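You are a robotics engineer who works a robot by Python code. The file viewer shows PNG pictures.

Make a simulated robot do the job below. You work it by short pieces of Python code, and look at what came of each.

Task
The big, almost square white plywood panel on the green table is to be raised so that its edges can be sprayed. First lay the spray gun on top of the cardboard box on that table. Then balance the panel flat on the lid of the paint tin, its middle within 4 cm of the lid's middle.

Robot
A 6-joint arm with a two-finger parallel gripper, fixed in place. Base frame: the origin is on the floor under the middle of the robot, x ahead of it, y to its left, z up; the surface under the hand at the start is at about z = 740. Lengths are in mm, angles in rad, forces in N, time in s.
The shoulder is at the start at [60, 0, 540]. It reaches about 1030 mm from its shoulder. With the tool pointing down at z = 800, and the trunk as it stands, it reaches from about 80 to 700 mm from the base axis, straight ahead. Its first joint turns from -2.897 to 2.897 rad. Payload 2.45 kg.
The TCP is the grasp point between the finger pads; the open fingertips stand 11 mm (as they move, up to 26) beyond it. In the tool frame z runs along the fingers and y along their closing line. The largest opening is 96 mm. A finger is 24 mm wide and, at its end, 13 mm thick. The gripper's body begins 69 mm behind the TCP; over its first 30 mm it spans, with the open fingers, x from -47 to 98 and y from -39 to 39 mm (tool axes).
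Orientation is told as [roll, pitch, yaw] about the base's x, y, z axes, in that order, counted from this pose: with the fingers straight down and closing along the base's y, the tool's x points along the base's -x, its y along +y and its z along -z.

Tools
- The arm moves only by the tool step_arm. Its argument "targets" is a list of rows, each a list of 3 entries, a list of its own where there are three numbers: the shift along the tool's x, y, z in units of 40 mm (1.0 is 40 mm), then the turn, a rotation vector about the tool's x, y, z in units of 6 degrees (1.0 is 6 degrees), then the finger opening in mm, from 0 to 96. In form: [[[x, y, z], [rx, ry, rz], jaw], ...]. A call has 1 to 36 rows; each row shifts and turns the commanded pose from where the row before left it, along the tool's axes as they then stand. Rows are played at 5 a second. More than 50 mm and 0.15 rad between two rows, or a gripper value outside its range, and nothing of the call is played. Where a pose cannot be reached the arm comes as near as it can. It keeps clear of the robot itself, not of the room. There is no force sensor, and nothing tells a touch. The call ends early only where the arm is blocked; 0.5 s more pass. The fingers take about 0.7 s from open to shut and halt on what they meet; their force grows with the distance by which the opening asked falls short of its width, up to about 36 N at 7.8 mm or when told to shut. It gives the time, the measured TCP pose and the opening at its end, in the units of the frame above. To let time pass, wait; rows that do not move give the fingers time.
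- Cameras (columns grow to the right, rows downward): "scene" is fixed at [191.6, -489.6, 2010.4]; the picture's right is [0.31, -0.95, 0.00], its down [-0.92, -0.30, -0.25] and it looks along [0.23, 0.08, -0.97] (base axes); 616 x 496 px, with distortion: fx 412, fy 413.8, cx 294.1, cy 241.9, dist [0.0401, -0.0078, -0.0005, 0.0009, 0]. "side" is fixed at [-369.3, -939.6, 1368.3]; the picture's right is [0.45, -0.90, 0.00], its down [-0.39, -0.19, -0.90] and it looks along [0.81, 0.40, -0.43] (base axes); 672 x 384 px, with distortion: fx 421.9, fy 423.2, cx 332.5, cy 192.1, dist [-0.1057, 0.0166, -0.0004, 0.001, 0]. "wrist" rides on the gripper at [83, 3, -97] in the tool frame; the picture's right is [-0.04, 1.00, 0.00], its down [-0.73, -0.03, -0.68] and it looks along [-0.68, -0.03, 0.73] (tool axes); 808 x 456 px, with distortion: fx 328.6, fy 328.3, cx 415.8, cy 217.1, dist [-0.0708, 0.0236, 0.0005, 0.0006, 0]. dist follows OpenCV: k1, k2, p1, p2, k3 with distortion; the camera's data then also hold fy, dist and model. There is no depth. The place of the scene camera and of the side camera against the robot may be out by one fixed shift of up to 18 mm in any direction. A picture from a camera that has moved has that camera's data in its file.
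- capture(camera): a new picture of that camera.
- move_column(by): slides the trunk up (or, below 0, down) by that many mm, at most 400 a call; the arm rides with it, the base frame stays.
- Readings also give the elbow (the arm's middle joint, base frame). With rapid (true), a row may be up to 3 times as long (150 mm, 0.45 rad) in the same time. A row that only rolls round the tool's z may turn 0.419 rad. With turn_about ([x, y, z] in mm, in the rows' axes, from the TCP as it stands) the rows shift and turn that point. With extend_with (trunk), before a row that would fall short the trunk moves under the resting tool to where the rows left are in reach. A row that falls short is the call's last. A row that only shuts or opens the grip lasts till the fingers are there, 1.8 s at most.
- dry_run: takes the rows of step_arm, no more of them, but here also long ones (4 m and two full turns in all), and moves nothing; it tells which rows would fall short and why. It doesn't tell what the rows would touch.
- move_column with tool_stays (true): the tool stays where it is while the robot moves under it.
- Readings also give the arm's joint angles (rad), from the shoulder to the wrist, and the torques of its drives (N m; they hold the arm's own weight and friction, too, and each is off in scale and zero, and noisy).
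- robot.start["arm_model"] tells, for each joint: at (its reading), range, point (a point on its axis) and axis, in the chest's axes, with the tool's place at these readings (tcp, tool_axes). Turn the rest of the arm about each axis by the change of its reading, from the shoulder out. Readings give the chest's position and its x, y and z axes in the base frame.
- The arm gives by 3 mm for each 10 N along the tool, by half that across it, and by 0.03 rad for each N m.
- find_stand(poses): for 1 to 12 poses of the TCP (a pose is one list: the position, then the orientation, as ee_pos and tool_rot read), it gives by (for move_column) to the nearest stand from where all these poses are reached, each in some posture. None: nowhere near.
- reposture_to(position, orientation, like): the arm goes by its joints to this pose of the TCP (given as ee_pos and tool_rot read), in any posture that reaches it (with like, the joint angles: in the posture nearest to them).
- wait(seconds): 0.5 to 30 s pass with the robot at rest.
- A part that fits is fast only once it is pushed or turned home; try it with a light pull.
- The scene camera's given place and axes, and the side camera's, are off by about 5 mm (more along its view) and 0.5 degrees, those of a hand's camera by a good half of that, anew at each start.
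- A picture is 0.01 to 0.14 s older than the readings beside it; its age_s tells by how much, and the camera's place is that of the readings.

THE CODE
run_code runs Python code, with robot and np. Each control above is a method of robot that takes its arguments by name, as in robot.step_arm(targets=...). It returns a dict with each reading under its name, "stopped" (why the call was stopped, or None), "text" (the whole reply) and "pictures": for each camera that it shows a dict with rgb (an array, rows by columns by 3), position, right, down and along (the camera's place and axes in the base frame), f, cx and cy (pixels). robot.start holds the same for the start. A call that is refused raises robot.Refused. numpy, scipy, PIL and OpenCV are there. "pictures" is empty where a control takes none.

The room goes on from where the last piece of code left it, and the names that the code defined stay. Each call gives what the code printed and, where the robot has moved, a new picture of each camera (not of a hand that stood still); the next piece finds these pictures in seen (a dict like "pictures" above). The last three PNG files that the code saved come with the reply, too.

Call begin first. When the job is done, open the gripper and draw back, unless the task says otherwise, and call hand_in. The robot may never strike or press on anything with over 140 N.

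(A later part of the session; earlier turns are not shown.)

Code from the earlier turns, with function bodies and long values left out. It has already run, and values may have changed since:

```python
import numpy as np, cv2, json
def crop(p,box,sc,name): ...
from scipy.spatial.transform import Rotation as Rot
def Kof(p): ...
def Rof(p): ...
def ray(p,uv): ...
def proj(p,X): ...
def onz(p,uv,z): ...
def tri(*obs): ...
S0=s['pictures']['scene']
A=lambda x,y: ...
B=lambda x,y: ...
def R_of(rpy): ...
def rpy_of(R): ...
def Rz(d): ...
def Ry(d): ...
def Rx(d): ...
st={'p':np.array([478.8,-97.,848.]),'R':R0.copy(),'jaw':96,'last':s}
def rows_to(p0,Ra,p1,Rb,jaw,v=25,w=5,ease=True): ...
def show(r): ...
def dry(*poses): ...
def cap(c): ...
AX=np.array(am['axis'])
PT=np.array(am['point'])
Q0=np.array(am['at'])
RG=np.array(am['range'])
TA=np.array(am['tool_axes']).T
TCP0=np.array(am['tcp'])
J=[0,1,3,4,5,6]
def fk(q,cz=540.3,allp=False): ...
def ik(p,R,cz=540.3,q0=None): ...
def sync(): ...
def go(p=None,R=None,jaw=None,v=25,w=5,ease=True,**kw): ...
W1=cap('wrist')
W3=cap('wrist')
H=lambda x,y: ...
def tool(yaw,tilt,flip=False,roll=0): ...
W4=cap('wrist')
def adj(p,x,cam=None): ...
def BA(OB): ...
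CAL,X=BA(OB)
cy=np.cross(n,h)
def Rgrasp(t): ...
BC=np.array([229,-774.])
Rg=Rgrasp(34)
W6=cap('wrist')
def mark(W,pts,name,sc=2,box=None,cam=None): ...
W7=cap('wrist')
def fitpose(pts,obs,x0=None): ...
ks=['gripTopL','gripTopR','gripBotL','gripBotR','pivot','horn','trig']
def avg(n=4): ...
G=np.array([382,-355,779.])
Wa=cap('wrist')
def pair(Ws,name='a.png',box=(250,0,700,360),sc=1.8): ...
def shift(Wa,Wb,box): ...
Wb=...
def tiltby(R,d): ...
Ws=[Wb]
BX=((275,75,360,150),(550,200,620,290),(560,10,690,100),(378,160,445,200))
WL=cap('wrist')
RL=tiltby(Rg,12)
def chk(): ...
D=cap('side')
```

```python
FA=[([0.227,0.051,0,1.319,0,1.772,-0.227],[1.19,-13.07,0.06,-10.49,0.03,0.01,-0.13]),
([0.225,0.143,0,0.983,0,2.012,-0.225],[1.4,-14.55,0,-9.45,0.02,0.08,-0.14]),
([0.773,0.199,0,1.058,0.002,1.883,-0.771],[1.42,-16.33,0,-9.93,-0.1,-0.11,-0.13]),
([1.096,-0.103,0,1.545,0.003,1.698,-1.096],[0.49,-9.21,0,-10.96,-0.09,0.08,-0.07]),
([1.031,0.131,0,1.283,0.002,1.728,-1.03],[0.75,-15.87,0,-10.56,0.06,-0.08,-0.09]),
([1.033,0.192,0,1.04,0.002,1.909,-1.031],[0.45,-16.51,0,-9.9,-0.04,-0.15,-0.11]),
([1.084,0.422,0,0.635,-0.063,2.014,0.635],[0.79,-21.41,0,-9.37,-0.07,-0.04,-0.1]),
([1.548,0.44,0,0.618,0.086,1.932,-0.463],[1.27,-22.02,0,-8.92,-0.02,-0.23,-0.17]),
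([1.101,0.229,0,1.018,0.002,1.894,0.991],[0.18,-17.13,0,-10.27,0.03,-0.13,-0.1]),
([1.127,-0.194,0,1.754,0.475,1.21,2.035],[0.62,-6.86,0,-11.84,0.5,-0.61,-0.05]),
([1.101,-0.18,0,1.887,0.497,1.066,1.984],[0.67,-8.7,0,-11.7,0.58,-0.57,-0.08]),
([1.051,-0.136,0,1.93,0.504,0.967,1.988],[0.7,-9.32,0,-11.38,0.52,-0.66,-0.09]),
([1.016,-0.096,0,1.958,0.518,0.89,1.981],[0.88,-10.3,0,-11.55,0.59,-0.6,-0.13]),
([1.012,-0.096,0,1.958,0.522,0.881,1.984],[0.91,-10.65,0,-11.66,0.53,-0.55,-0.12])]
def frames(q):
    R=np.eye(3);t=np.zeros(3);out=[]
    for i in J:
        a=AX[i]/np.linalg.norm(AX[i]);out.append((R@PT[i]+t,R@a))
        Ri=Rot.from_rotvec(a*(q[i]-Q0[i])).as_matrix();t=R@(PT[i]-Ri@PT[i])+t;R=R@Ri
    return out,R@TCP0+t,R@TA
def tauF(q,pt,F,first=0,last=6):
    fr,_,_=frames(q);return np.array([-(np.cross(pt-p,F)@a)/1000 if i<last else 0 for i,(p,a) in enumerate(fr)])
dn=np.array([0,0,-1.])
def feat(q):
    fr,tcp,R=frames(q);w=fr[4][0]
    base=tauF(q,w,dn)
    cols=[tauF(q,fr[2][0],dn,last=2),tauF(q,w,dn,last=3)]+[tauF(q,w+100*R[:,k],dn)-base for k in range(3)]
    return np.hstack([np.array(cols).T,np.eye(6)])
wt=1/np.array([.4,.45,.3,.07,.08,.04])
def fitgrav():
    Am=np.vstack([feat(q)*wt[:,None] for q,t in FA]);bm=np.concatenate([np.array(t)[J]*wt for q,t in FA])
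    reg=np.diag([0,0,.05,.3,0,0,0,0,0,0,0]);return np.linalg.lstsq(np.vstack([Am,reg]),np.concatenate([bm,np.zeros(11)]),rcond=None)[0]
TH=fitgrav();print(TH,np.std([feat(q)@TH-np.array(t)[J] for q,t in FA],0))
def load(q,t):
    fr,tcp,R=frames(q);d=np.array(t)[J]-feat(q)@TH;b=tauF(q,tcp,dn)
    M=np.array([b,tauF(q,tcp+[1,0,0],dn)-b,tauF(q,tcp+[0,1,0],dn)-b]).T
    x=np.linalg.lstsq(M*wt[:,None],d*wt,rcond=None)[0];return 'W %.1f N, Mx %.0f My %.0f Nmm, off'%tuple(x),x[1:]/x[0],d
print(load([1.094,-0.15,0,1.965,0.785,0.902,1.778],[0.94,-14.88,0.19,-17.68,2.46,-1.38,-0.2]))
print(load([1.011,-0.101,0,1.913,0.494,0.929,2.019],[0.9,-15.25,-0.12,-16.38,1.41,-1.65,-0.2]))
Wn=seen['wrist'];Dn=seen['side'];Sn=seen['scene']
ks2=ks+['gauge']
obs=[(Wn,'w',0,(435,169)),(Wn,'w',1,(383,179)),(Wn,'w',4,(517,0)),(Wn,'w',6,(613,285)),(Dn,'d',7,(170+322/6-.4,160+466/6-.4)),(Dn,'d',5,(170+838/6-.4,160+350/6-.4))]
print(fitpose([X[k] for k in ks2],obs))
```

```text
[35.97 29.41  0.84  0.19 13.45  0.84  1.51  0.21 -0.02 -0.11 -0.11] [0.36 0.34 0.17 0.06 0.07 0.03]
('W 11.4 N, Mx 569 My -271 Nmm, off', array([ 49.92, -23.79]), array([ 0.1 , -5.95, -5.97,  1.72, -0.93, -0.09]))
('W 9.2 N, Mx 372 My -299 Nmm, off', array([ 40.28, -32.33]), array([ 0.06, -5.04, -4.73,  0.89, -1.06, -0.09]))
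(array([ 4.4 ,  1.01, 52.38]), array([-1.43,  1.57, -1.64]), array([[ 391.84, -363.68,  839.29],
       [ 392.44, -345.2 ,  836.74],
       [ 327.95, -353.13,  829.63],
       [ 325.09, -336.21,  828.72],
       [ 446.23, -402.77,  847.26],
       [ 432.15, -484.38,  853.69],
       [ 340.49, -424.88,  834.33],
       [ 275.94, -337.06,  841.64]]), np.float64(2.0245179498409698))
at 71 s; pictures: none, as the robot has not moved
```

```python
off=np.array([47,-24,0.]);dyaw=-45
hd=Rz(dyaw-10)@[1,0,0]
PL=np.array([*BC,918.])-15*hd-Rz(dyaw)@off;RP=Rz(dyaw)@RL;print(PL)
wp=[(np.array([340,-360,900.]),RL),(np.array([300,-400,965.]),Rz(-8)@RL),(np.array([205,-520,965.]),Rz(-18)@RL),(PL+[0,0,45],RP),(PL-[0,0,8],RP)]
q=None
for p,R in wp: q,e,m=ik(p,R,615,q);print(q,round(e,1),round(m,2))
dry(*wp)
go(*wp[0],v=10,w=2);chk()
go(*wp[1],v=10,w=2);avg(1);chk()
```

```text
[ 204.13 -711.51  918.  ]
[ 1.21 -0.19  0.    1.81  0.73  1.13  1.84] 0.0 0.76
[ 1.31 -0.15  0.    1.6   0.67  1.23  1.99] 0.0 0.77
[1.56 0.05 0.   1.39 0.7  1.28 1.94] 0.0 0.72
[1.47 0.46 0.   0.82 0.37 1.13 2.52] 0.0 0.48
[1.47 0.41 0.   1.05 0.4  0.97 2.45] 0.0 0.55
every row is in reach
t 73.1 pos [339.0, -361.1, 902.4] rot [0.129, 0.804, 3.098] open 31.2 stopped None
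   err [-1.  -1.1  2.4] [-0.14 -0.29 -0.05] q [1.213, -0.188, 0.0, 1.805, 0.738, 1.127, 1.838] tq [1.14, -13.15, -0.01, -17.15, 2.81, -1.55, -0.19] trunk [-150.0, 0.0]
  shift [(0, 0, 0.95), (0, 0, 0.59), (0, 0, 0.93), (0, 0, 1.0)]
t 75.8 pos [299.8, -401.0, 964.7] rot [0.127, 0.8, 2.956] open 31.2 stopped None
   err [-0.2 -1.  -0.3] [-0.06 -0.05 -0.1 ] q [1.314, -0.147, 0.0, 1.595, 0.674, 1.232, 1.99] tq [0.8, -14.61, 0.03, -17.25, 2.78, -2.04, -0.24] trunk [-150.0, 0.0]
  avg tq [  0.77 -14.69  -0.19 -17.08   2.65  -2.15  -0.17] open 31.2 pos [299.7, -400.9, 964.8] [0.127, 0.8, 2.957]
  shift [(0, 0, 0.89), (-15, -30, 0.2), (0, -1, 0.6), (0, 0, 1.0)]
at 77 s; pictures: scene, wrist, side
```

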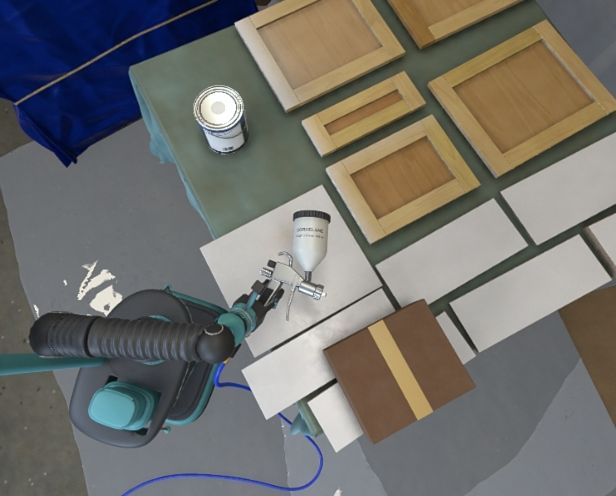

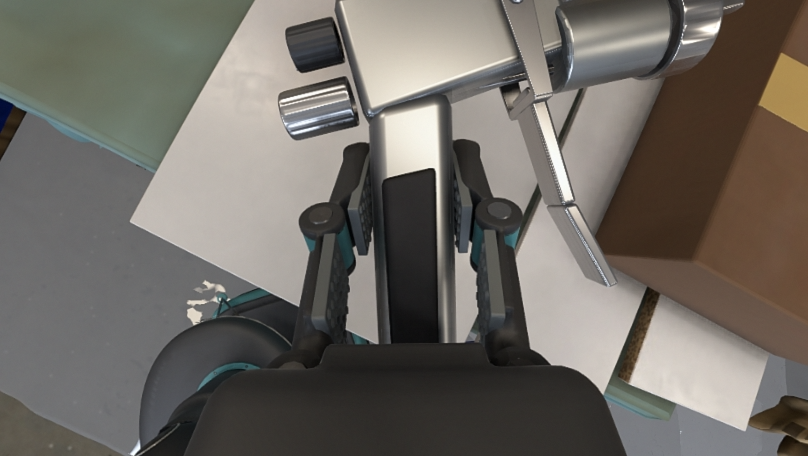

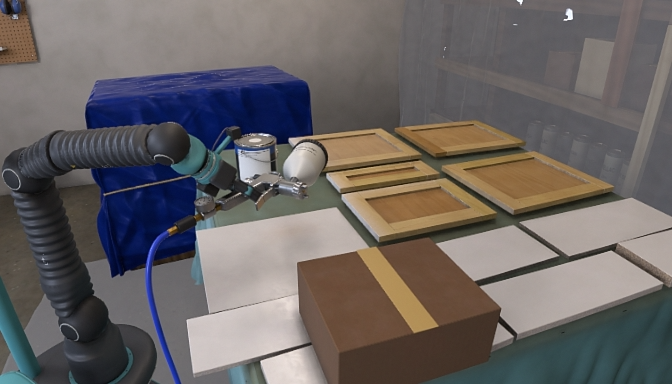

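```python
BX=((275,75,360,150),(378,160,445,200))
go(*wp[2],v=10,w=2);chk()
D=cap('side');S=cap('scene');crop(D,(100,130,520,384),2.5,'a.png');crop(S,(150,250,490,496),3,'b.png')
go(*wp[3],v=10,w=2);avg(1);chk()
```

```text
t 80.7 pos [206.1, -520.6, 966.5] rot [0.126, 0.8, 2.783] open 31.2 stopped None
   err [ 1.1 -0.6  1.5] [-0.03 -0.06  0.03] q [1.553, 0.056, 0.0, 1.381, 0.696, 1.285, 1.943] tq [1.33, -20.19, -0.02, -16.85, 2.85, -1.98, -0.2] trunk [-150.0, 0.0]
  shift [(0, 0, 0.62), (0, 0, 0.99)]
t 85.7 pos [205.1, -710.7, 962.7] rot [0.123, 0.802, 2.31] open 31.2 stopped None
   err [ 0.97  0.81 -0.3 ] [-0.06 -0.2   0.05] q [1.47, 0.461, 0.0, 0.826, 0.368, 1.133, 2.524] tq [0.78, -32.7, -0.06, -17.62, 1.35, -3.48, -0.24] trunk [-150.0, 0.0]
  avg tq [  0.87 -32.24   0.12 -17.36   1.4   -3.56  -0.18] open 31.2 pos [204.9, -710.5, 962.8] [0.125, 0.799, 2.312]
  shift [(19, 30, 0.34), (0, 0, 0.93)]
at 86 s; pictures: scene, wrist, side, a.png, b.png
```

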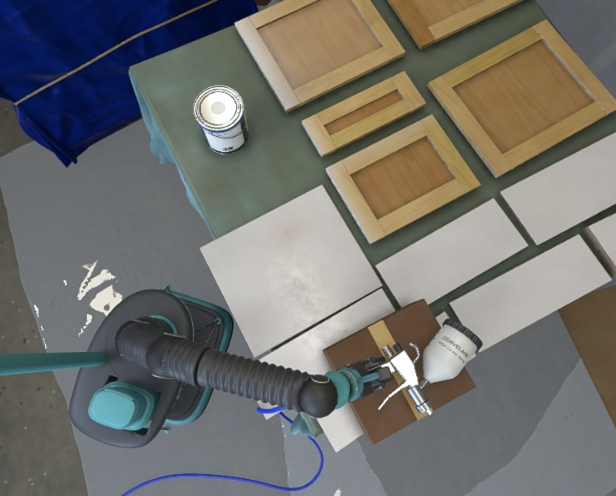

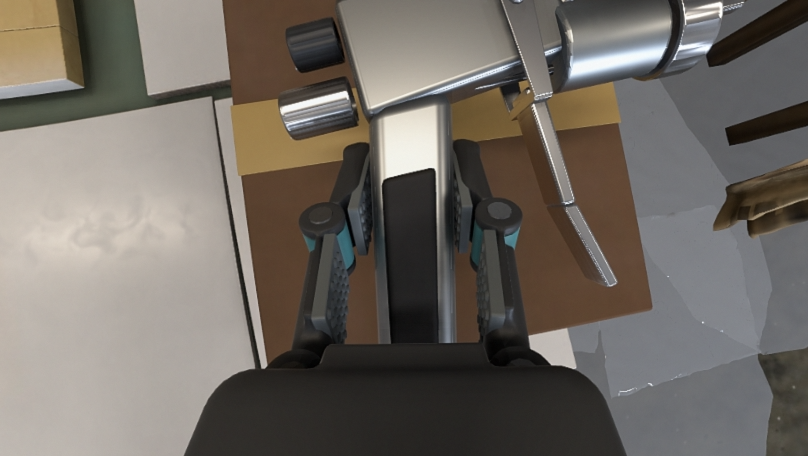

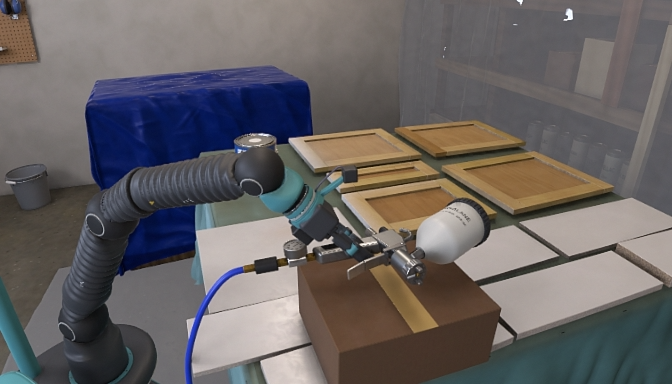

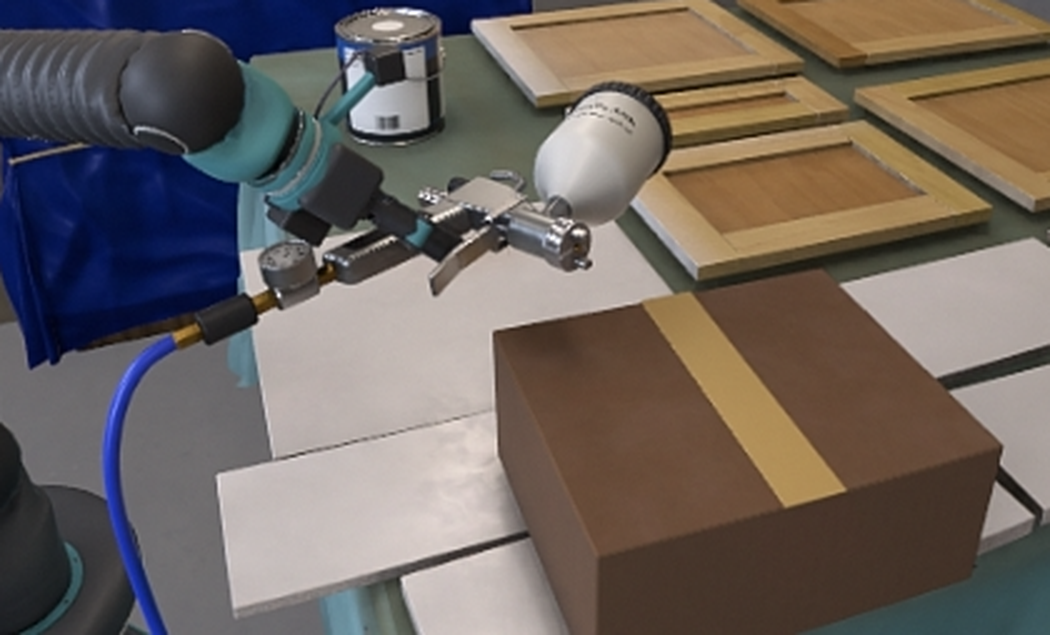

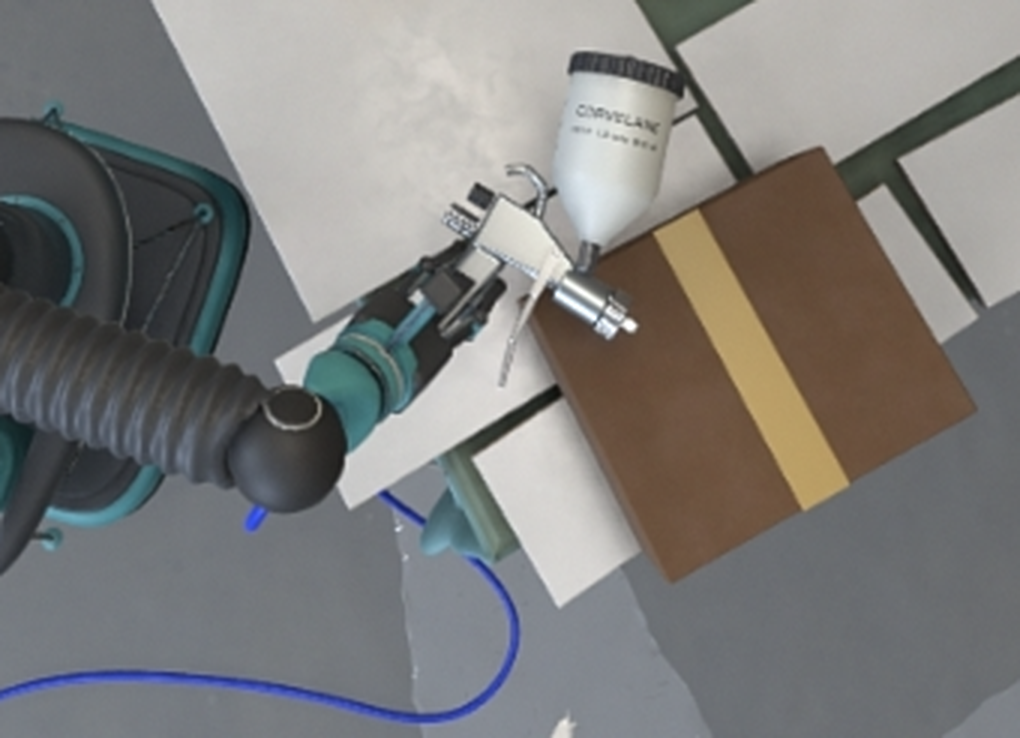

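```python
Sn=seen['scene'];Dn=seen['side']
crop(Sn,(230,280,500,470),4,'a.png');crop(Dn,(170,150,520,384),3.5,'b.png')
u=(X['box2']+X['box3']-X['box1']-X['box4'])[:2];u/=np.linalg.norm(u);vv=np.array([-u[1],u[0]])
def inbox(p): d=np.array(p)[:2]-BC;return np.array([d@u,d@vv])
print([inbox(X[k]) for k in ('box1','box2','box3','box4')])
Sc=adj(Sn,CAL,'s');Dc=adj(Dn,CAL,'d')
for k,a,z in (('rim',(462,333),975),('neck',(424,384),975),('horn',(430,413),985),('trig',(379,409),965)): print(k,inbox(onz(Sc,a,z)))
p,e=tri((Dc,(295,246)),(adj(S0,CAL),proj(adj(S0,CAL),st['p']+Rz(dyaw)@(np.array([276,-337,841.6])-[382.5,-356,824.5]))[0]));print('gauge',p,e,inbox(p))
print('COM',inbox(st['p']+Rz(dyaw)@off),'handle end',inbox(st['p']+Rz(dyaw)@np.array([-72,10,0])))
```

```text
[array([-148.61,  123.76]), array([148.6 , 122.65]), array([ 147.65, -123.37]), array([-147.37, -124.48])]
rim [157.    14.69]
neck [ 15.21 -43.42]
horn [  -7.63 -100.05]
trig [-104.45  -45.53]
gauge [ 141.69 -623.01  974.43] [0.51 0.51] [-168.6    44.65]
COM [-14.78   2.57] handle end [-133.85   36.3 ]
at 86 s; pictures: a.png, b.png
```

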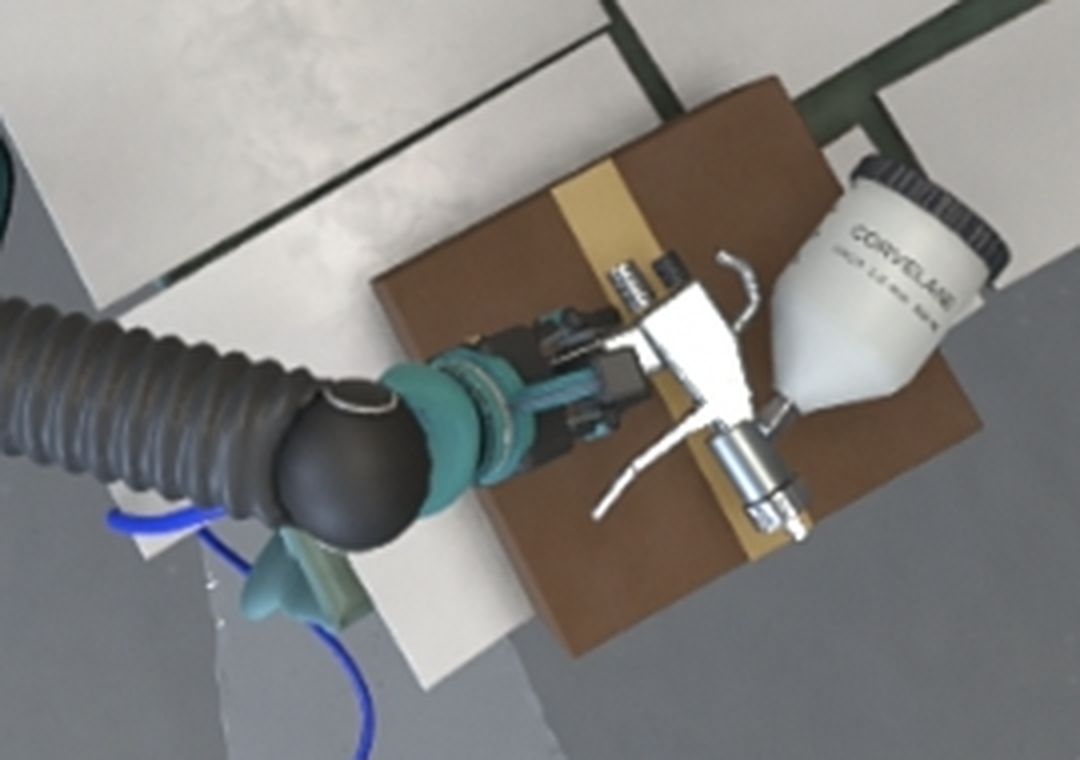

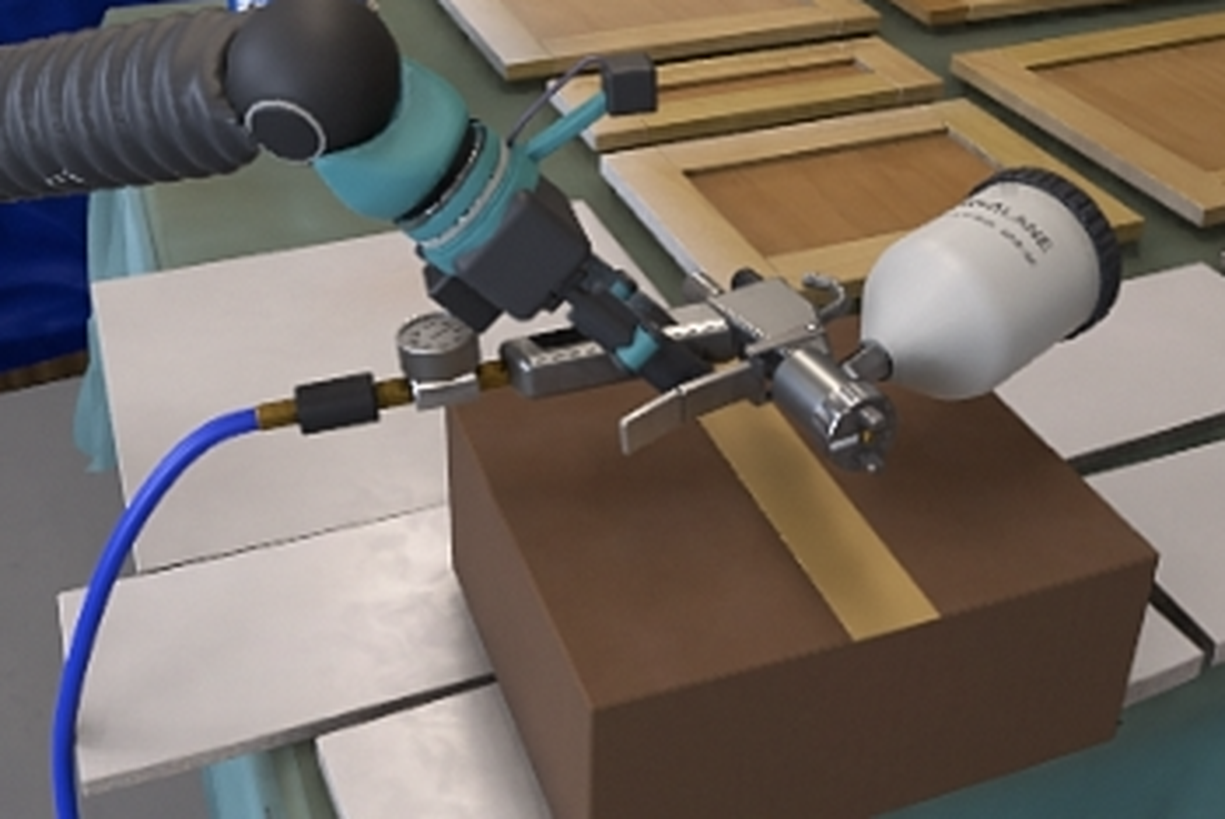

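```python
PL2=PL+np.array([*(18*u+6*vv),0])
dry((PL2+[0,0,40],RP),(PL2-[0,0,10],RP))
go(PL2+[0,0,40],v=8)
def ld(n=2):
    T=[robot.wait(seconds=.5) for i in range(n)];r=T[-1];st['last']=r
    o=load(r['joint angles'],np.mean([t['joint torques'] for t in T],0));print('   z',r['ee_pos'][2],o[0],o[1]);return float(o[0].split()[1])
go(PL2+[0,0,12],v=6);ld()
for dz in (7,3,0,-3,-6):
    go(PL2+[0,0,dz],v=3);w=ld()
    if w<1.5: break
Dn=cap('side');crop(Dn,(170,150,520,384),3.5,'b.png')
```

```text
every row is in reach
t 87.7 pos [221.6, -718.6, 957.1] rot [0.126, 0.8, 2.312] open 31.2 stopped None
   err [ 0.52  1.43 -0.9 ] [-0.05 -0.04  0.04] q [1.442, 0.492, 0.0, 0.785, 0.347, 1.127, 2.553] tq [1.4, -33.94, 0.04, -17.18, 1.42, -3.83, -0.2] trunk [-150.0, 0.0]
t 89.5 pos [222.5, -719.2, 930.4] rot [0.126, 0.797, 2.313] open 31.2 stopped None
   err [1.42 0.83 0.4 ] [0.07 0.08 0.1 ] q [1.443, 0.459, 0.0, 0.916, 0.363, 1.04, 2.515] tq [0.59, -32.87, 0.12, -17.41, 1.39, -3.7, -0.19] trunk [-150.0, 0.0]
   z 930.3 W 9.3 N, Mx 631 My -1203 Nmm, off [  67.62 -128.97]
t 91.7 pos [222.9, -719.6, 924.3] rot [0.126, 0.797, 2.312] open 31.2 stopped None
   err [ 1.82  0.43 -0.7 ] [0.07 0.08 0.04] q [1.443, 0.457, 0.0, 0.932, 0.367, 1.028, 2.51] tq [0.96, -32.76, -0.03, -17.81, 1.41, -3.64, -0.18] trunk [-150.0, 0.0]
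   z 924.4 W 9.5 N, Mx 608 My -1202 Nmm, off [  63.79 -125.98]
t 93.9 pos [222.9, -721.3, 922.4] rot [0.126, 0.797, 2.312] open 31.2 stopped None
   err [ 1.82 -1.27  1.4 ] [0.07 0.08 0.04] q [1.442, 0.456, 0.0, 0.946, 0.368, 1.018, 2.505] tq [0.37, -33.03, -0.32, -18.39, 1.32, -3.61, -0.13] trunk [-150.0, 0.0]
   z 922.7 W 9.3 N, Mx 660 My -1256 Nmm, off [  71.36 -135.71]
t 95.4 pos [221.6, -720.4, 917.4] rot [0.126, 0.797, 2.312] open 31.2 stopped None
   err [ 0.52 -0.37 -0.6 ] [0.07 0.08 0.04] q [1.442, 0.452, 0.0, 0.96, 0.37, 1.007, 2.501] tq [0.52, -33.19, -0.16, -18.06, 1.34, -3.64, -0.18] trunk [-150.0, 0.0]
   z 917.8 W 9.5 N, Mx 608 My -1175 Nmm, off [  63.83 -123.34]
t 96.7 pos [222.8, -720.7, 918.2] rot [0.125, 0.804, 2.313] open 31.2 stopped None
   err [ 1.72 -0.67  3.2 ] [-0.2  -0.22  0.14] q [1.443, 0.447, 0.0, 0.974, 0.375, 0.995, 2.496] tq [0.92, -29.84, -0.05, -15.6, 1.04, -2.74, -0.15] trunk [-150.0, 0.0]
   z 917.7 W 4.3 N, Mx 179 My -592 Nmm, off [  41.51 -137.51]
t 98.2 pos [221.2, -719.7, 916.0] rot [0.119, 0.809, 2.306] open 31.2 stopped None
   err [0.12 0.33 4.  ] [-0.25 -0.59 -0.01] q [1.443, 0.44, 0.0, 0.988, 0.384, 0.984, 2.494] tq [1.4, -24.53, -0.07, -11.33, 0.39, -0.81, -0.37] trunk [-150.0, 0.0]
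   z 916.0 W -0.4 N, Mx -231 My -117 Nmm, off [643.72 325.13]
at 99 s; pictures: scene, wrist, side, b.png
```

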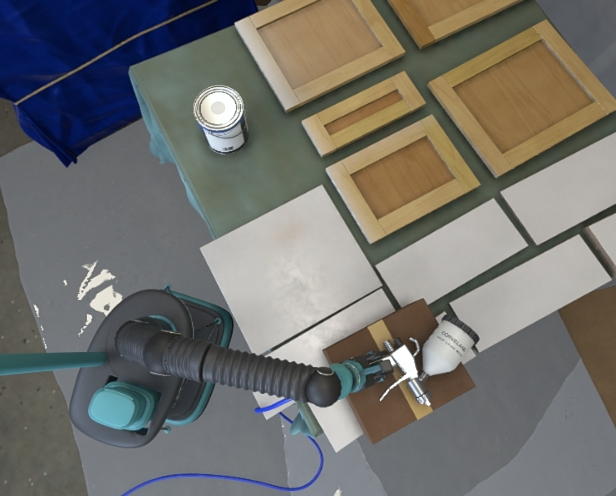

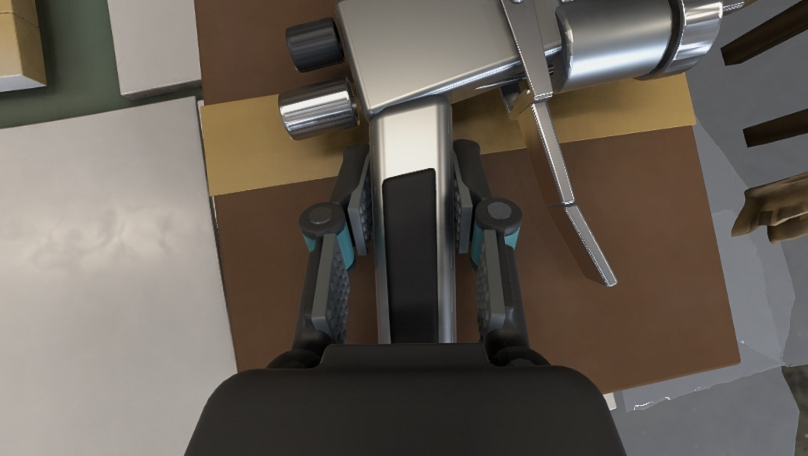

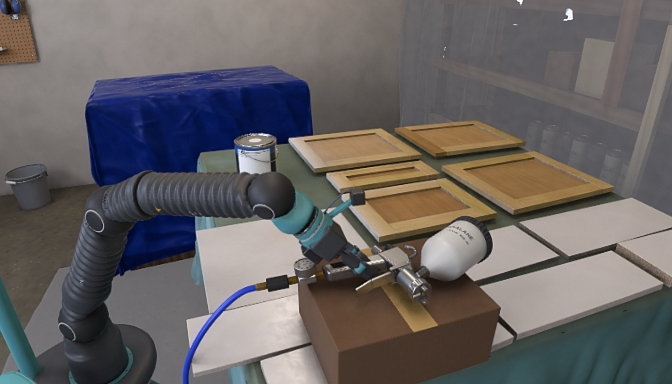

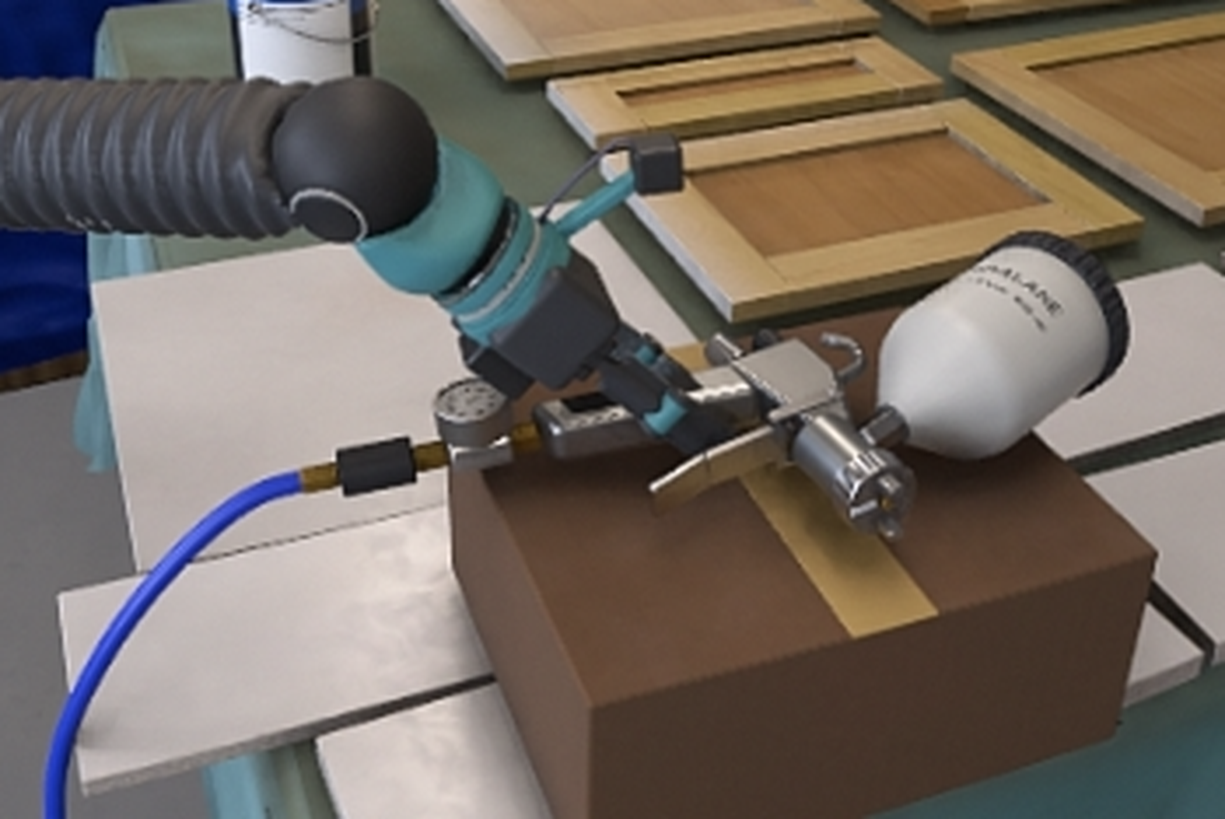

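```python
go(PL2+[0,0,-4],jaw=38)
go(PL2+[0,0,-1],jaw=44)
ld()
Dn=cap('side');crop(Dn,(170,150,520,384),3.5,'b.png')
```

```text
t 100.0 pos [221.8, -719.8, 917.8] rot [0.125, 0.804, 2.31] open 38.3 stopped None
   err [0.72 0.23 3.8 ] [-0.2  -0.22 -0.03] q [1.442, 0.445, 0.0, 0.979, 0.375, 0.99, 2.498] tq [0.36, -22.06, -0.1, -10.0, 0.37, -0.7, -0.2] trunk [-150.0, 0.0]
t 101.9 pos [221.3, -721.4, 917.4] rot [0.122, 0.8, 2.308] open 43.6 stopped None
   err [ 0.22 -1.37  0.4 ] [ 0.05 -0.15 -0.02] q [1.443, 0.449, 0.0, 0.969, 0.374, 1.0, 2.501] tq [1.56, -23.65, 0.13, -11.28, 0.41, -0.84, -0.13] trunk [-150.0, 0.0]
   z 917.4 W -2.1 N, Mx -19 My -119 Nmm, off [ 8.99 57.57]
at 103 s; pictures: scene, wrist, side, b.png
```

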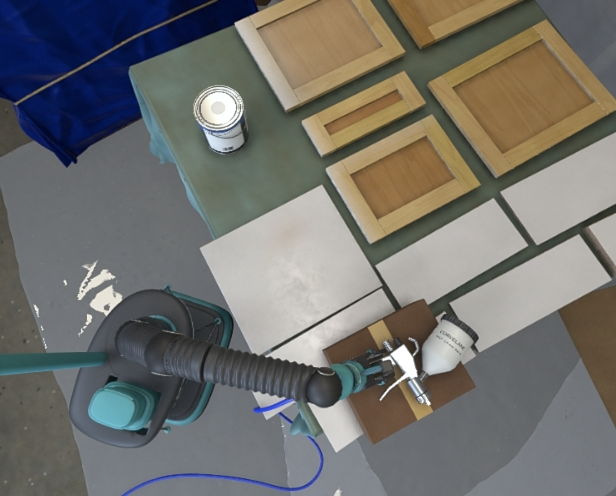

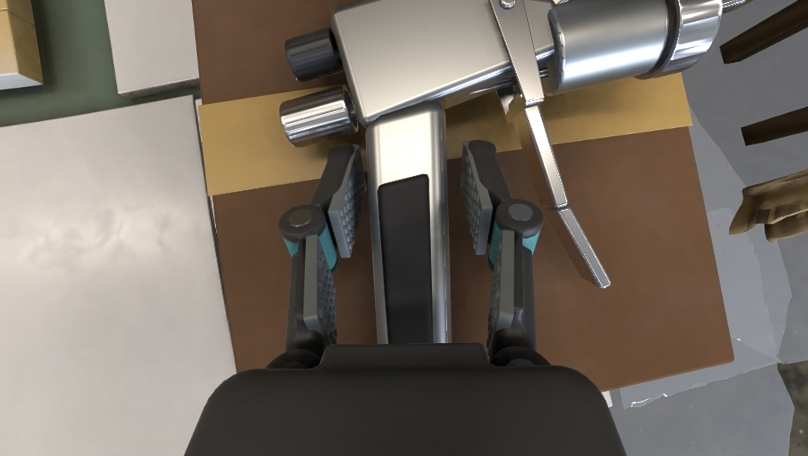

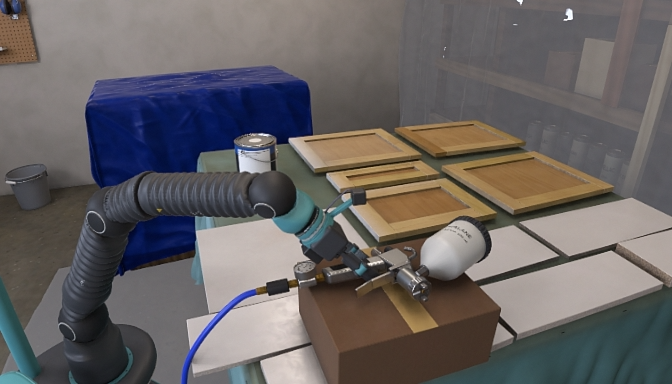

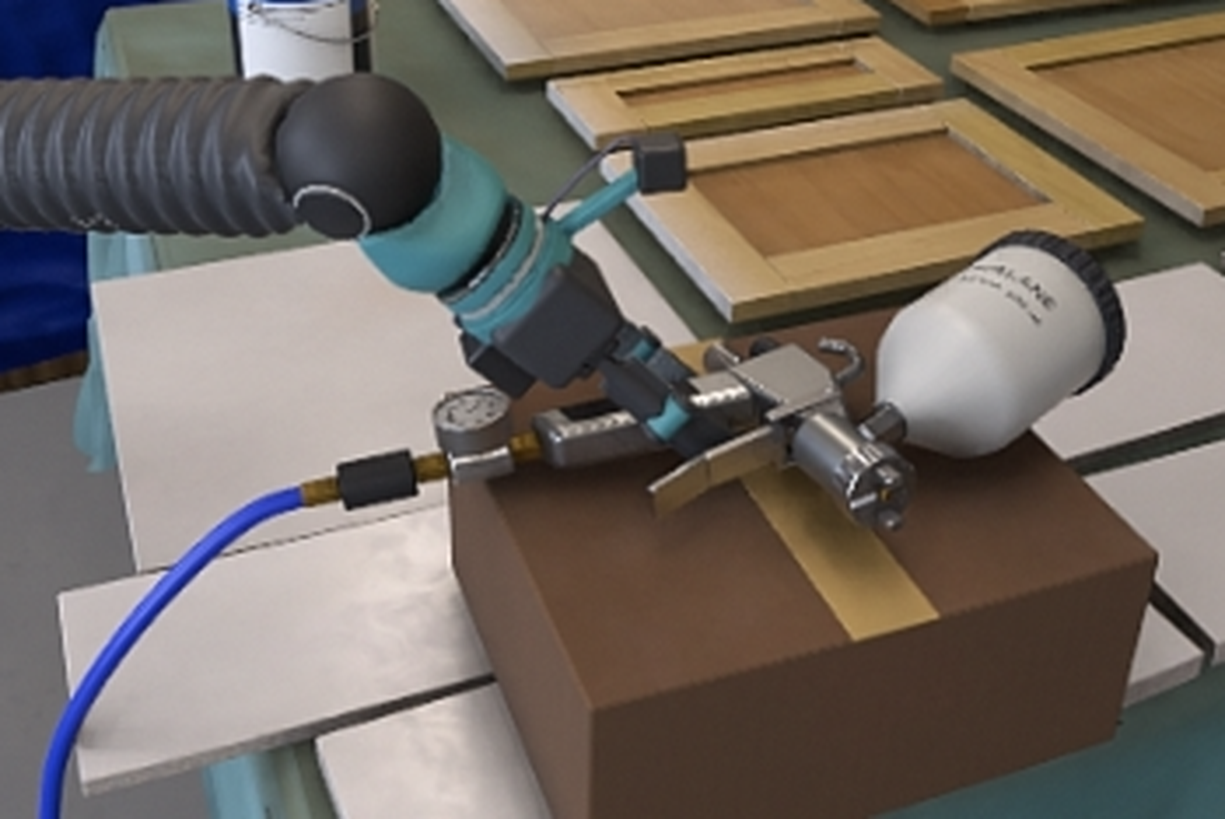

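```python
p=st['p'].copy();zt=RP[:,2]
a=(p-18*zt+[0,0,5],RP);b=(p-60*zt+[0,0,25],RP);c=(np.array([200,-520,1010.]),Rz(20)@RP)
dry(a,b,c)
go(*a,v=6);go(*b,v=12);go(*c,v=25)
robot.wait(seconds=2)
Dn=cap('side');crop(Dn,(170,150,520,384),3.5,'b.png');Sn=cap('scene');crop(Sn,(230,280,500,470),4,'a.png')
```

```text
every row is in reach
t 104.3 pos [215.4, -710.4, 936.0] rot [0.124, 0.799, 2.31] open 43.6 stopped None
   err [ 1.28 -1.34  1.54] [ 0.04 -0.06  0.01] q [1.452, 0.429, 0.0, 0.951, 0.37, 1.038, 2.506] tq [1.35, -23.81, 0.07, -11.48, 0.38, -1.04, -0.13] trunk [-150.0, 0.0]
t 106.2 pos [198.1, -685.7, 984.7] rot [0.124, 0.799, 2.31] open 43.6 stopped None
   err [ 0.23 -2.24  1.18] [ 0.04 -0.06  0.01] q [1.475, 0.398, 0.0, 0.864, 0.367, 1.157, 2.531] tq [0.89, -22.04, -0.06, -11.22, 0.35, -1.01, -0.1] trunk [-150.0, 0.0]
t 108.5 pos [199.5, -518.4, 1008.9] rot [0.132, 0.803, 2.663] open 43.6 stopped None
   err [-0.5  1.6 -1.1] [-0.33 -0.09 -0.09] q [1.538, 0.045, 0.0, 1.276, 0.62, 1.288, 2.126] tq [0.91, -13.39, -0.08, -11.25, 0.75, -0.7, -0.13] trunk [-150.0, 0.0]
at 111 s; pictures: scene, wrist, side, b.png, a.png
```

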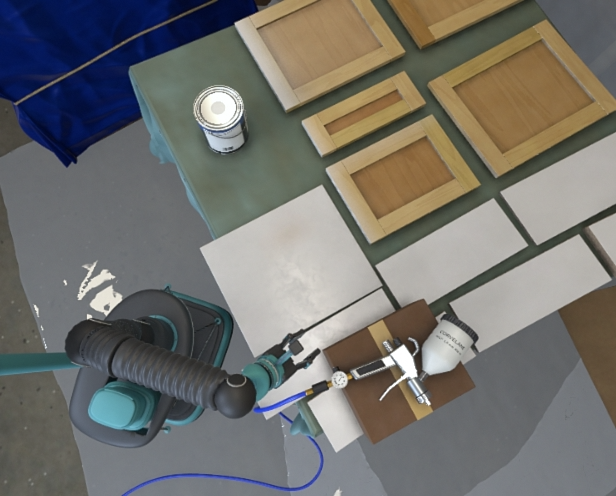

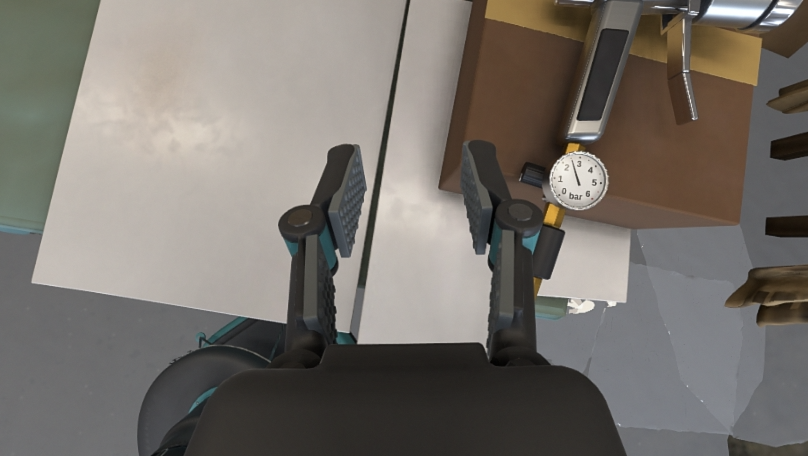

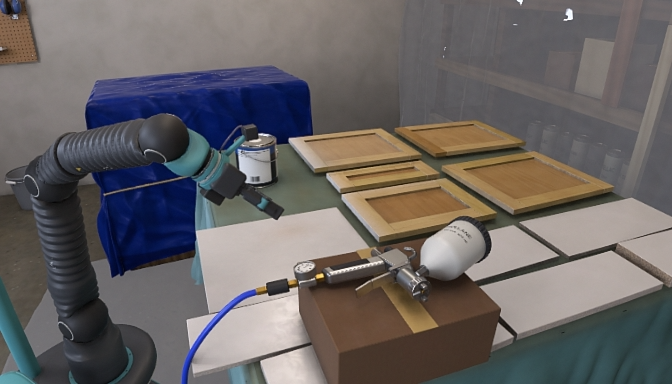

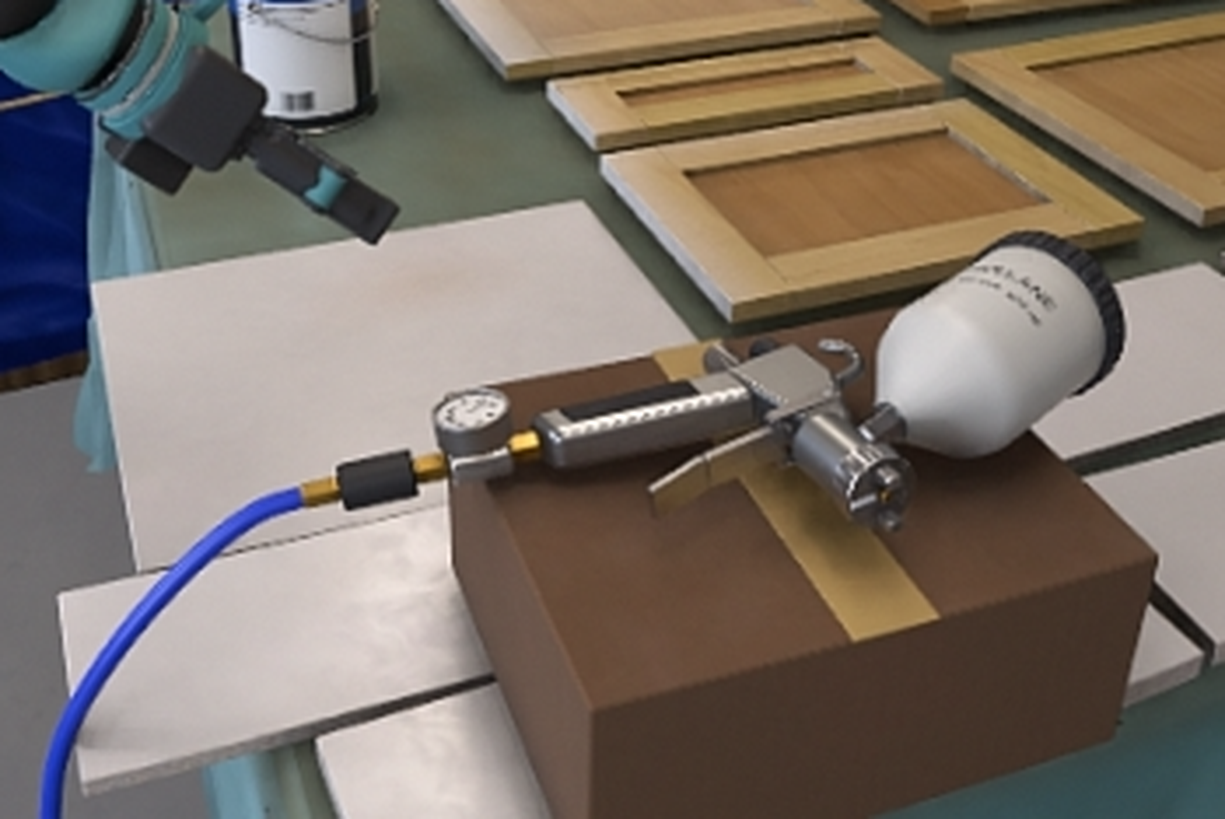

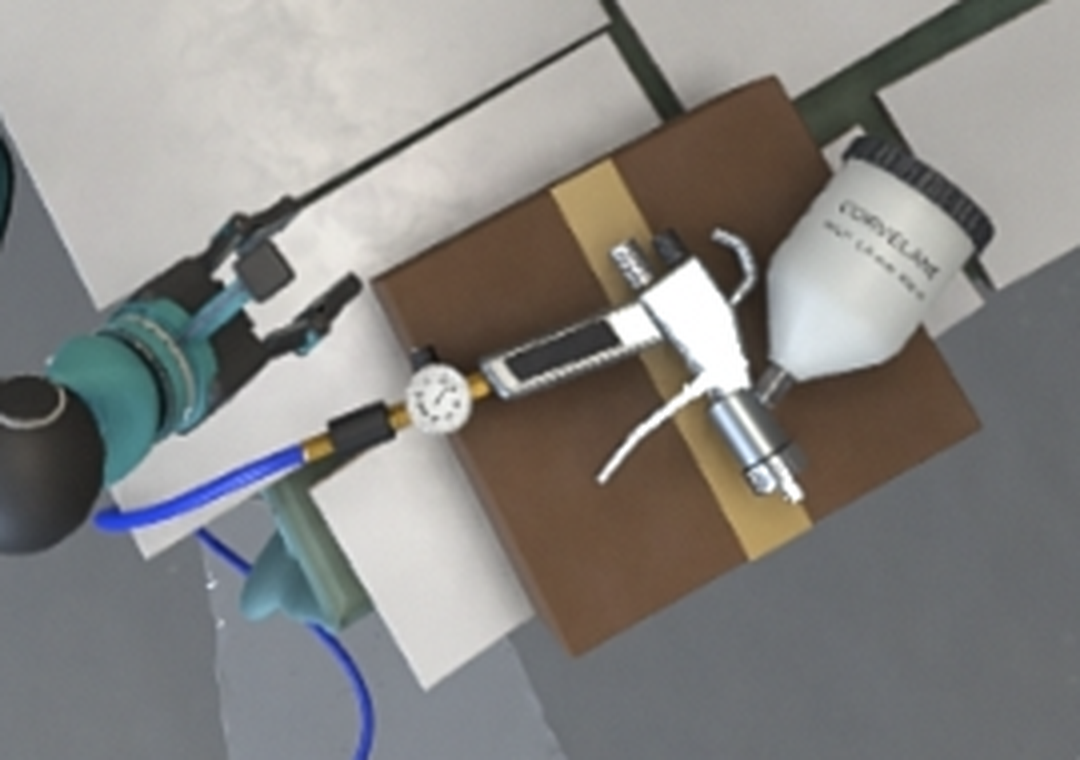

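```python
np.set_printoptions(precision=2)
Sg=Sn;Dg=Dn
Wn=seen['wrist'];Wn['cam']='w'
NR=onz(adj(S0,CAL),A(298,691),743);print('NR',NR,'NL now',onz(adj(Wn,CAL),(32,283),743))
NL,FL,FR=X['NL'],X['FL'],X['FR']
PC=(NL+FL+FR+NR)/4;up=(FL+FR-NL-NR);up[2]=0;Lp=np.linalg.norm(up)/2;up/=2*Lp;vp=np.array([-up[1],up[0],0])
print(PC,up,np.degrees(np.arctan2(up[1],up[0])),Lp,[np.array([(c-PC)@up,(c-PC)@vp]) for c in (NL,FL,FR,NR)])
def inp(p): return np.array([(p-PC)@up+Lp/2,(p-PC)@vp,p[2]])
for W,uv in ((W6,H(215,178)),(W6,H(0,50)),(W7,H(125,226)),(W1,H(1195,152)),(W3,H(1355,358)),(W3,H(1310,385)),(W4,H(520,8)),(W4,H(440,365)),(Wn,(42,233))):
    W['cam']='w';print(inp(onz(adj(W,CAL),uv,735)))
def Rh(h,pitch=0,side=1,roll=0):
    z=np.array([1.,0,0]);x=np.array([0,side,0.]);y=np.cross(z,x)
    return Rz(h)@Ry(pitch)@Rx(roll)@np.array([x,y,z]).T
hp=np.degrees(np.arctan2(up[1],up[0]))
E=PC-up*Lp/2;E[2]=740
import itertools
def iks(p,R,cz):
    out=[]
    for q5,q6,q7 in itertools.product((-1.6,0,1.6),(-.6,.6),(-2,0,2)):
        q,e,m=ik(p,R,cz,[np.arctan2(-p[1],p[0]-60),-.4,0,2.2,q5,q6,q7])
        q[[0,4,5,6]]=(q[[0,4,5,6]]+np.pi)%(2*np.pi)-np.pi
        m=min(np.min((q-RG[:,0])[J]),np.min((RG[:,1]-q)[J]))
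        if e<.5 and m>-.3 and not any(np.abs(q-o[0]).max()<.01 for o in out): out.append((q,round(m,2)))
    return out
for side in (1,-1):
    for d,pi in ((25,0),(25,5),(-45,8)):
        print(side,d,pi,iks(E+d*up,Rh(hp,pi,side),465.3))
```

```text
NR [ 131.1  -400.78  743.  ] NL now [ 388.22 -125.97  743.  ]
[ 418.1  -415.25  742.91] [ 0.73 -0.69  0.  ] -43.28206798500296 438.8205030521194 [array([-219.97,  186.22]), array([219.69, 187.1 ]), array([ 219.13, -187.1 ]), array([-218.85, -186.22])]
[ 61.   195.62 735.  ]
[ 59.82 263.59 735.  ]
[ 64.65 198.04 735.  ]
[ 52.47 194.35 735.  ]
[ 29.38 199.85 735.  ]
[ 52.53 199.91 735.  ]
[  54.65 -191.21  735.  ]
[  52.32 -442.75  735.  ]
[ 56.89 201.03 735.  ]
1 25 0 [(array([ 1.17, -0.71,  0.  ,  2.56, -1.01, -0.49,  2.52]), np.float64(0.01)), (array([ 1.17, -0.71,  0.  ,  2.56,  2.13,  0.5 , -0.62]), np.float64(0.01))]
1 25 5 [(array([ 1.17, -0.71,  0.  ,  2.51, -1.28, -0.43,  2.79]), np.float64(0.06)), (array([ 1.17, -0.71,  0.  ,  2.51,  1.86,  0.43, -0.36]), np.float64(0.06))]
1 -45 8 [(array([ 1.5 , -0.91,  0.  ,  2.54, -1.71, -0.75, -3.08]), np.float64(-0.08)), (array([ 1.51, -0.91,  0.  ,  2.54,  1.43,  0.75,  0.06]), np.float64(0.03))]
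-1 25 0 [(array([ 1.17, -0.71,  0.  ,  2.56, -1.01, -0.49, -0.62]), np.float64(0.01)), (array([ 1.17, -0.71,  0.  ,  2.56,  2.13,  0.5 ,  2.52]), np.float64(0.01))]
-1 25 5 [(array([ 1.17, -0.71,  0.  ,  2.51, -1.28, -0.43, -0.36]), np.float64(0.06)), (array([ 1.17, -0.71,  0.  ,  2.51,  1.86,  0.43,  2.79]), np.float64(0.06))]
-1 -45 8 [(array([ 1.5 , -0.91,  0.  ,  2.54, -1.71, -0.75,  0.06]), np.float64(0.03)), (array([ 1.51, -0.91,  0.  ,  2.54,  1.43,  0.75, -3.08]), np.float64(-0.08))]
at 111 s; pictures: none, as the robot has not moved
```

```python
def simpath(poses,cz,q=None,p=None,R=None,n=12,verbose=True):
    p=st['p'] if p is None else p;R=st['R'] if R is None else R;q=np.array(st['last']['joint angles'] if q is None else q)
    for P1,R1 in poses:
        rv=Rot.from_matrix(R.T@R1).as_rotvec();mm=9;dq=0;em=0;q6=9
        for a in np.linspace(0,1,n+1)[1:]:
            qn,e,m=ik(p+(P1-p)*a,R@Rot.from_rotvec(rv*a).as_matrix(),cz,q);dq=max(dq,np.abs(qn-q).max());q=qn;mm=min(mm,m);em=max(em,e);q6=min(q6,abs(q[5]))
        print(P1,q,'margin %.2f maxdq %.2f err %.1f min|q6| %.2f'%(mm,dq,em,q6));p,R=np.array(P1,float),R1
    return q
TG=E+21*up-27*vp;hg=np.degrees(np.arctan2(*(PC-TG)[[1,0]]));print(TG,hg)
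zg=Rz(hg)@[1,0,0]
a=(np.array([290,-330,1000.]),st['R']);b=(np.array([290,-330,1000.]),Rh(-30,35,1))
q=simpath([a,b],615.3)
pre=TG-65*zg
c=(pre+[0,0,90],Rh(hg,12,1));d=(pre+[0,0,4],Rh(hg,4,1))
TIN=X['tin'];hf=10;Ld=np.linalg.norm((PC-TG)[:2]);TF=TIN-Ld*(Rz(hf)@[1,0,0])
simpath([c,d,(TG,Rh(hg,0,1)),(TG+[0,0,200],Rh(hg,-3,1)),(TF+[0,0,50],Rh(hf,-3,1)),(TF,Rh(hf,-3,1)),(TF-90*(Rz(hf)@[1,0,0]),Rh(hf,0,1))],465.3,q,b[0]-[0,0,150],b[1])
dry(a,b)
```

```text
[ 255.15 -298.88  740.  ] -35.532762658472514
[ 290. -330. 1000.] [ 1.15 -0.36  0.    1.68  0.39  1.11  2.48] margin 0.52 maxdq 0.05 err 0.0 min|q6| 1.11
[ 290. -330. 1000.] [ 1.28 -0.39  0.    1.77  0.69  1.07  0.7 ] margin 0.66 maxdq 0.15 err 0.0 min|q6| 1.03
[ 202.25 -261.11  830.  ] [ 1.82 -0.71  0.    2.21  1.32  1.23  0.16] margin 0.36 maxdq 0.07 err 0.0 min|q6| 1.03
[ 202.25 -261.11  744.  ] [ 1.85 -0.73  0.    2.51  1.57  1.23 -0.21] margin 0.05 maxdq 0.03 err 0.0 min|q6| 1.22
[ 255.15 -298.88  740.  ] [ 1.49 -0.61  0.    2.52  1.85  0.91 -0.43] margin 0.04 maxdq 0.04 err 0.0 min|q6| 0.91
[ 255.15 -298.88  940.  ] [ 1.48 -0.6   0.    2.02  1.51  0.87  0.16] margin 0.08 maxdq 0.05 err 0.0 min|q6| 0.86
[ 585.86 -103.98  941.12] [ 0.43 -0.2   0.    1.75  1.63  0.61 -0.04] margin 0.54 maxdq 0.12 err 0.0 min|q6| 0.56
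[ 585.86 -103.98  891.12] [ 0.43 -0.21  0.    1.89  1.81  0.63 -0.26] margin 0.68 maxdq 0.02 err 0.0 min|q6| 0.61
[ 497.23 -119.61  891.12] [ 0.62 -0.38  0.    1.99  1.61  0.8  -0.06] margin 0.58 maxdq 0.02 err 0.0 min|q6| 0.64
would fall short: row 2 (row 2: the arm would meet the robot's body; short by 0.0 mm and 1.466 rad; the last pose is in reach with the trunk moved by -50.0 mm; with extend_with the robot looks for a place from which the rows are in reach)
at 111 s; pictures: scene, wrist, side
```

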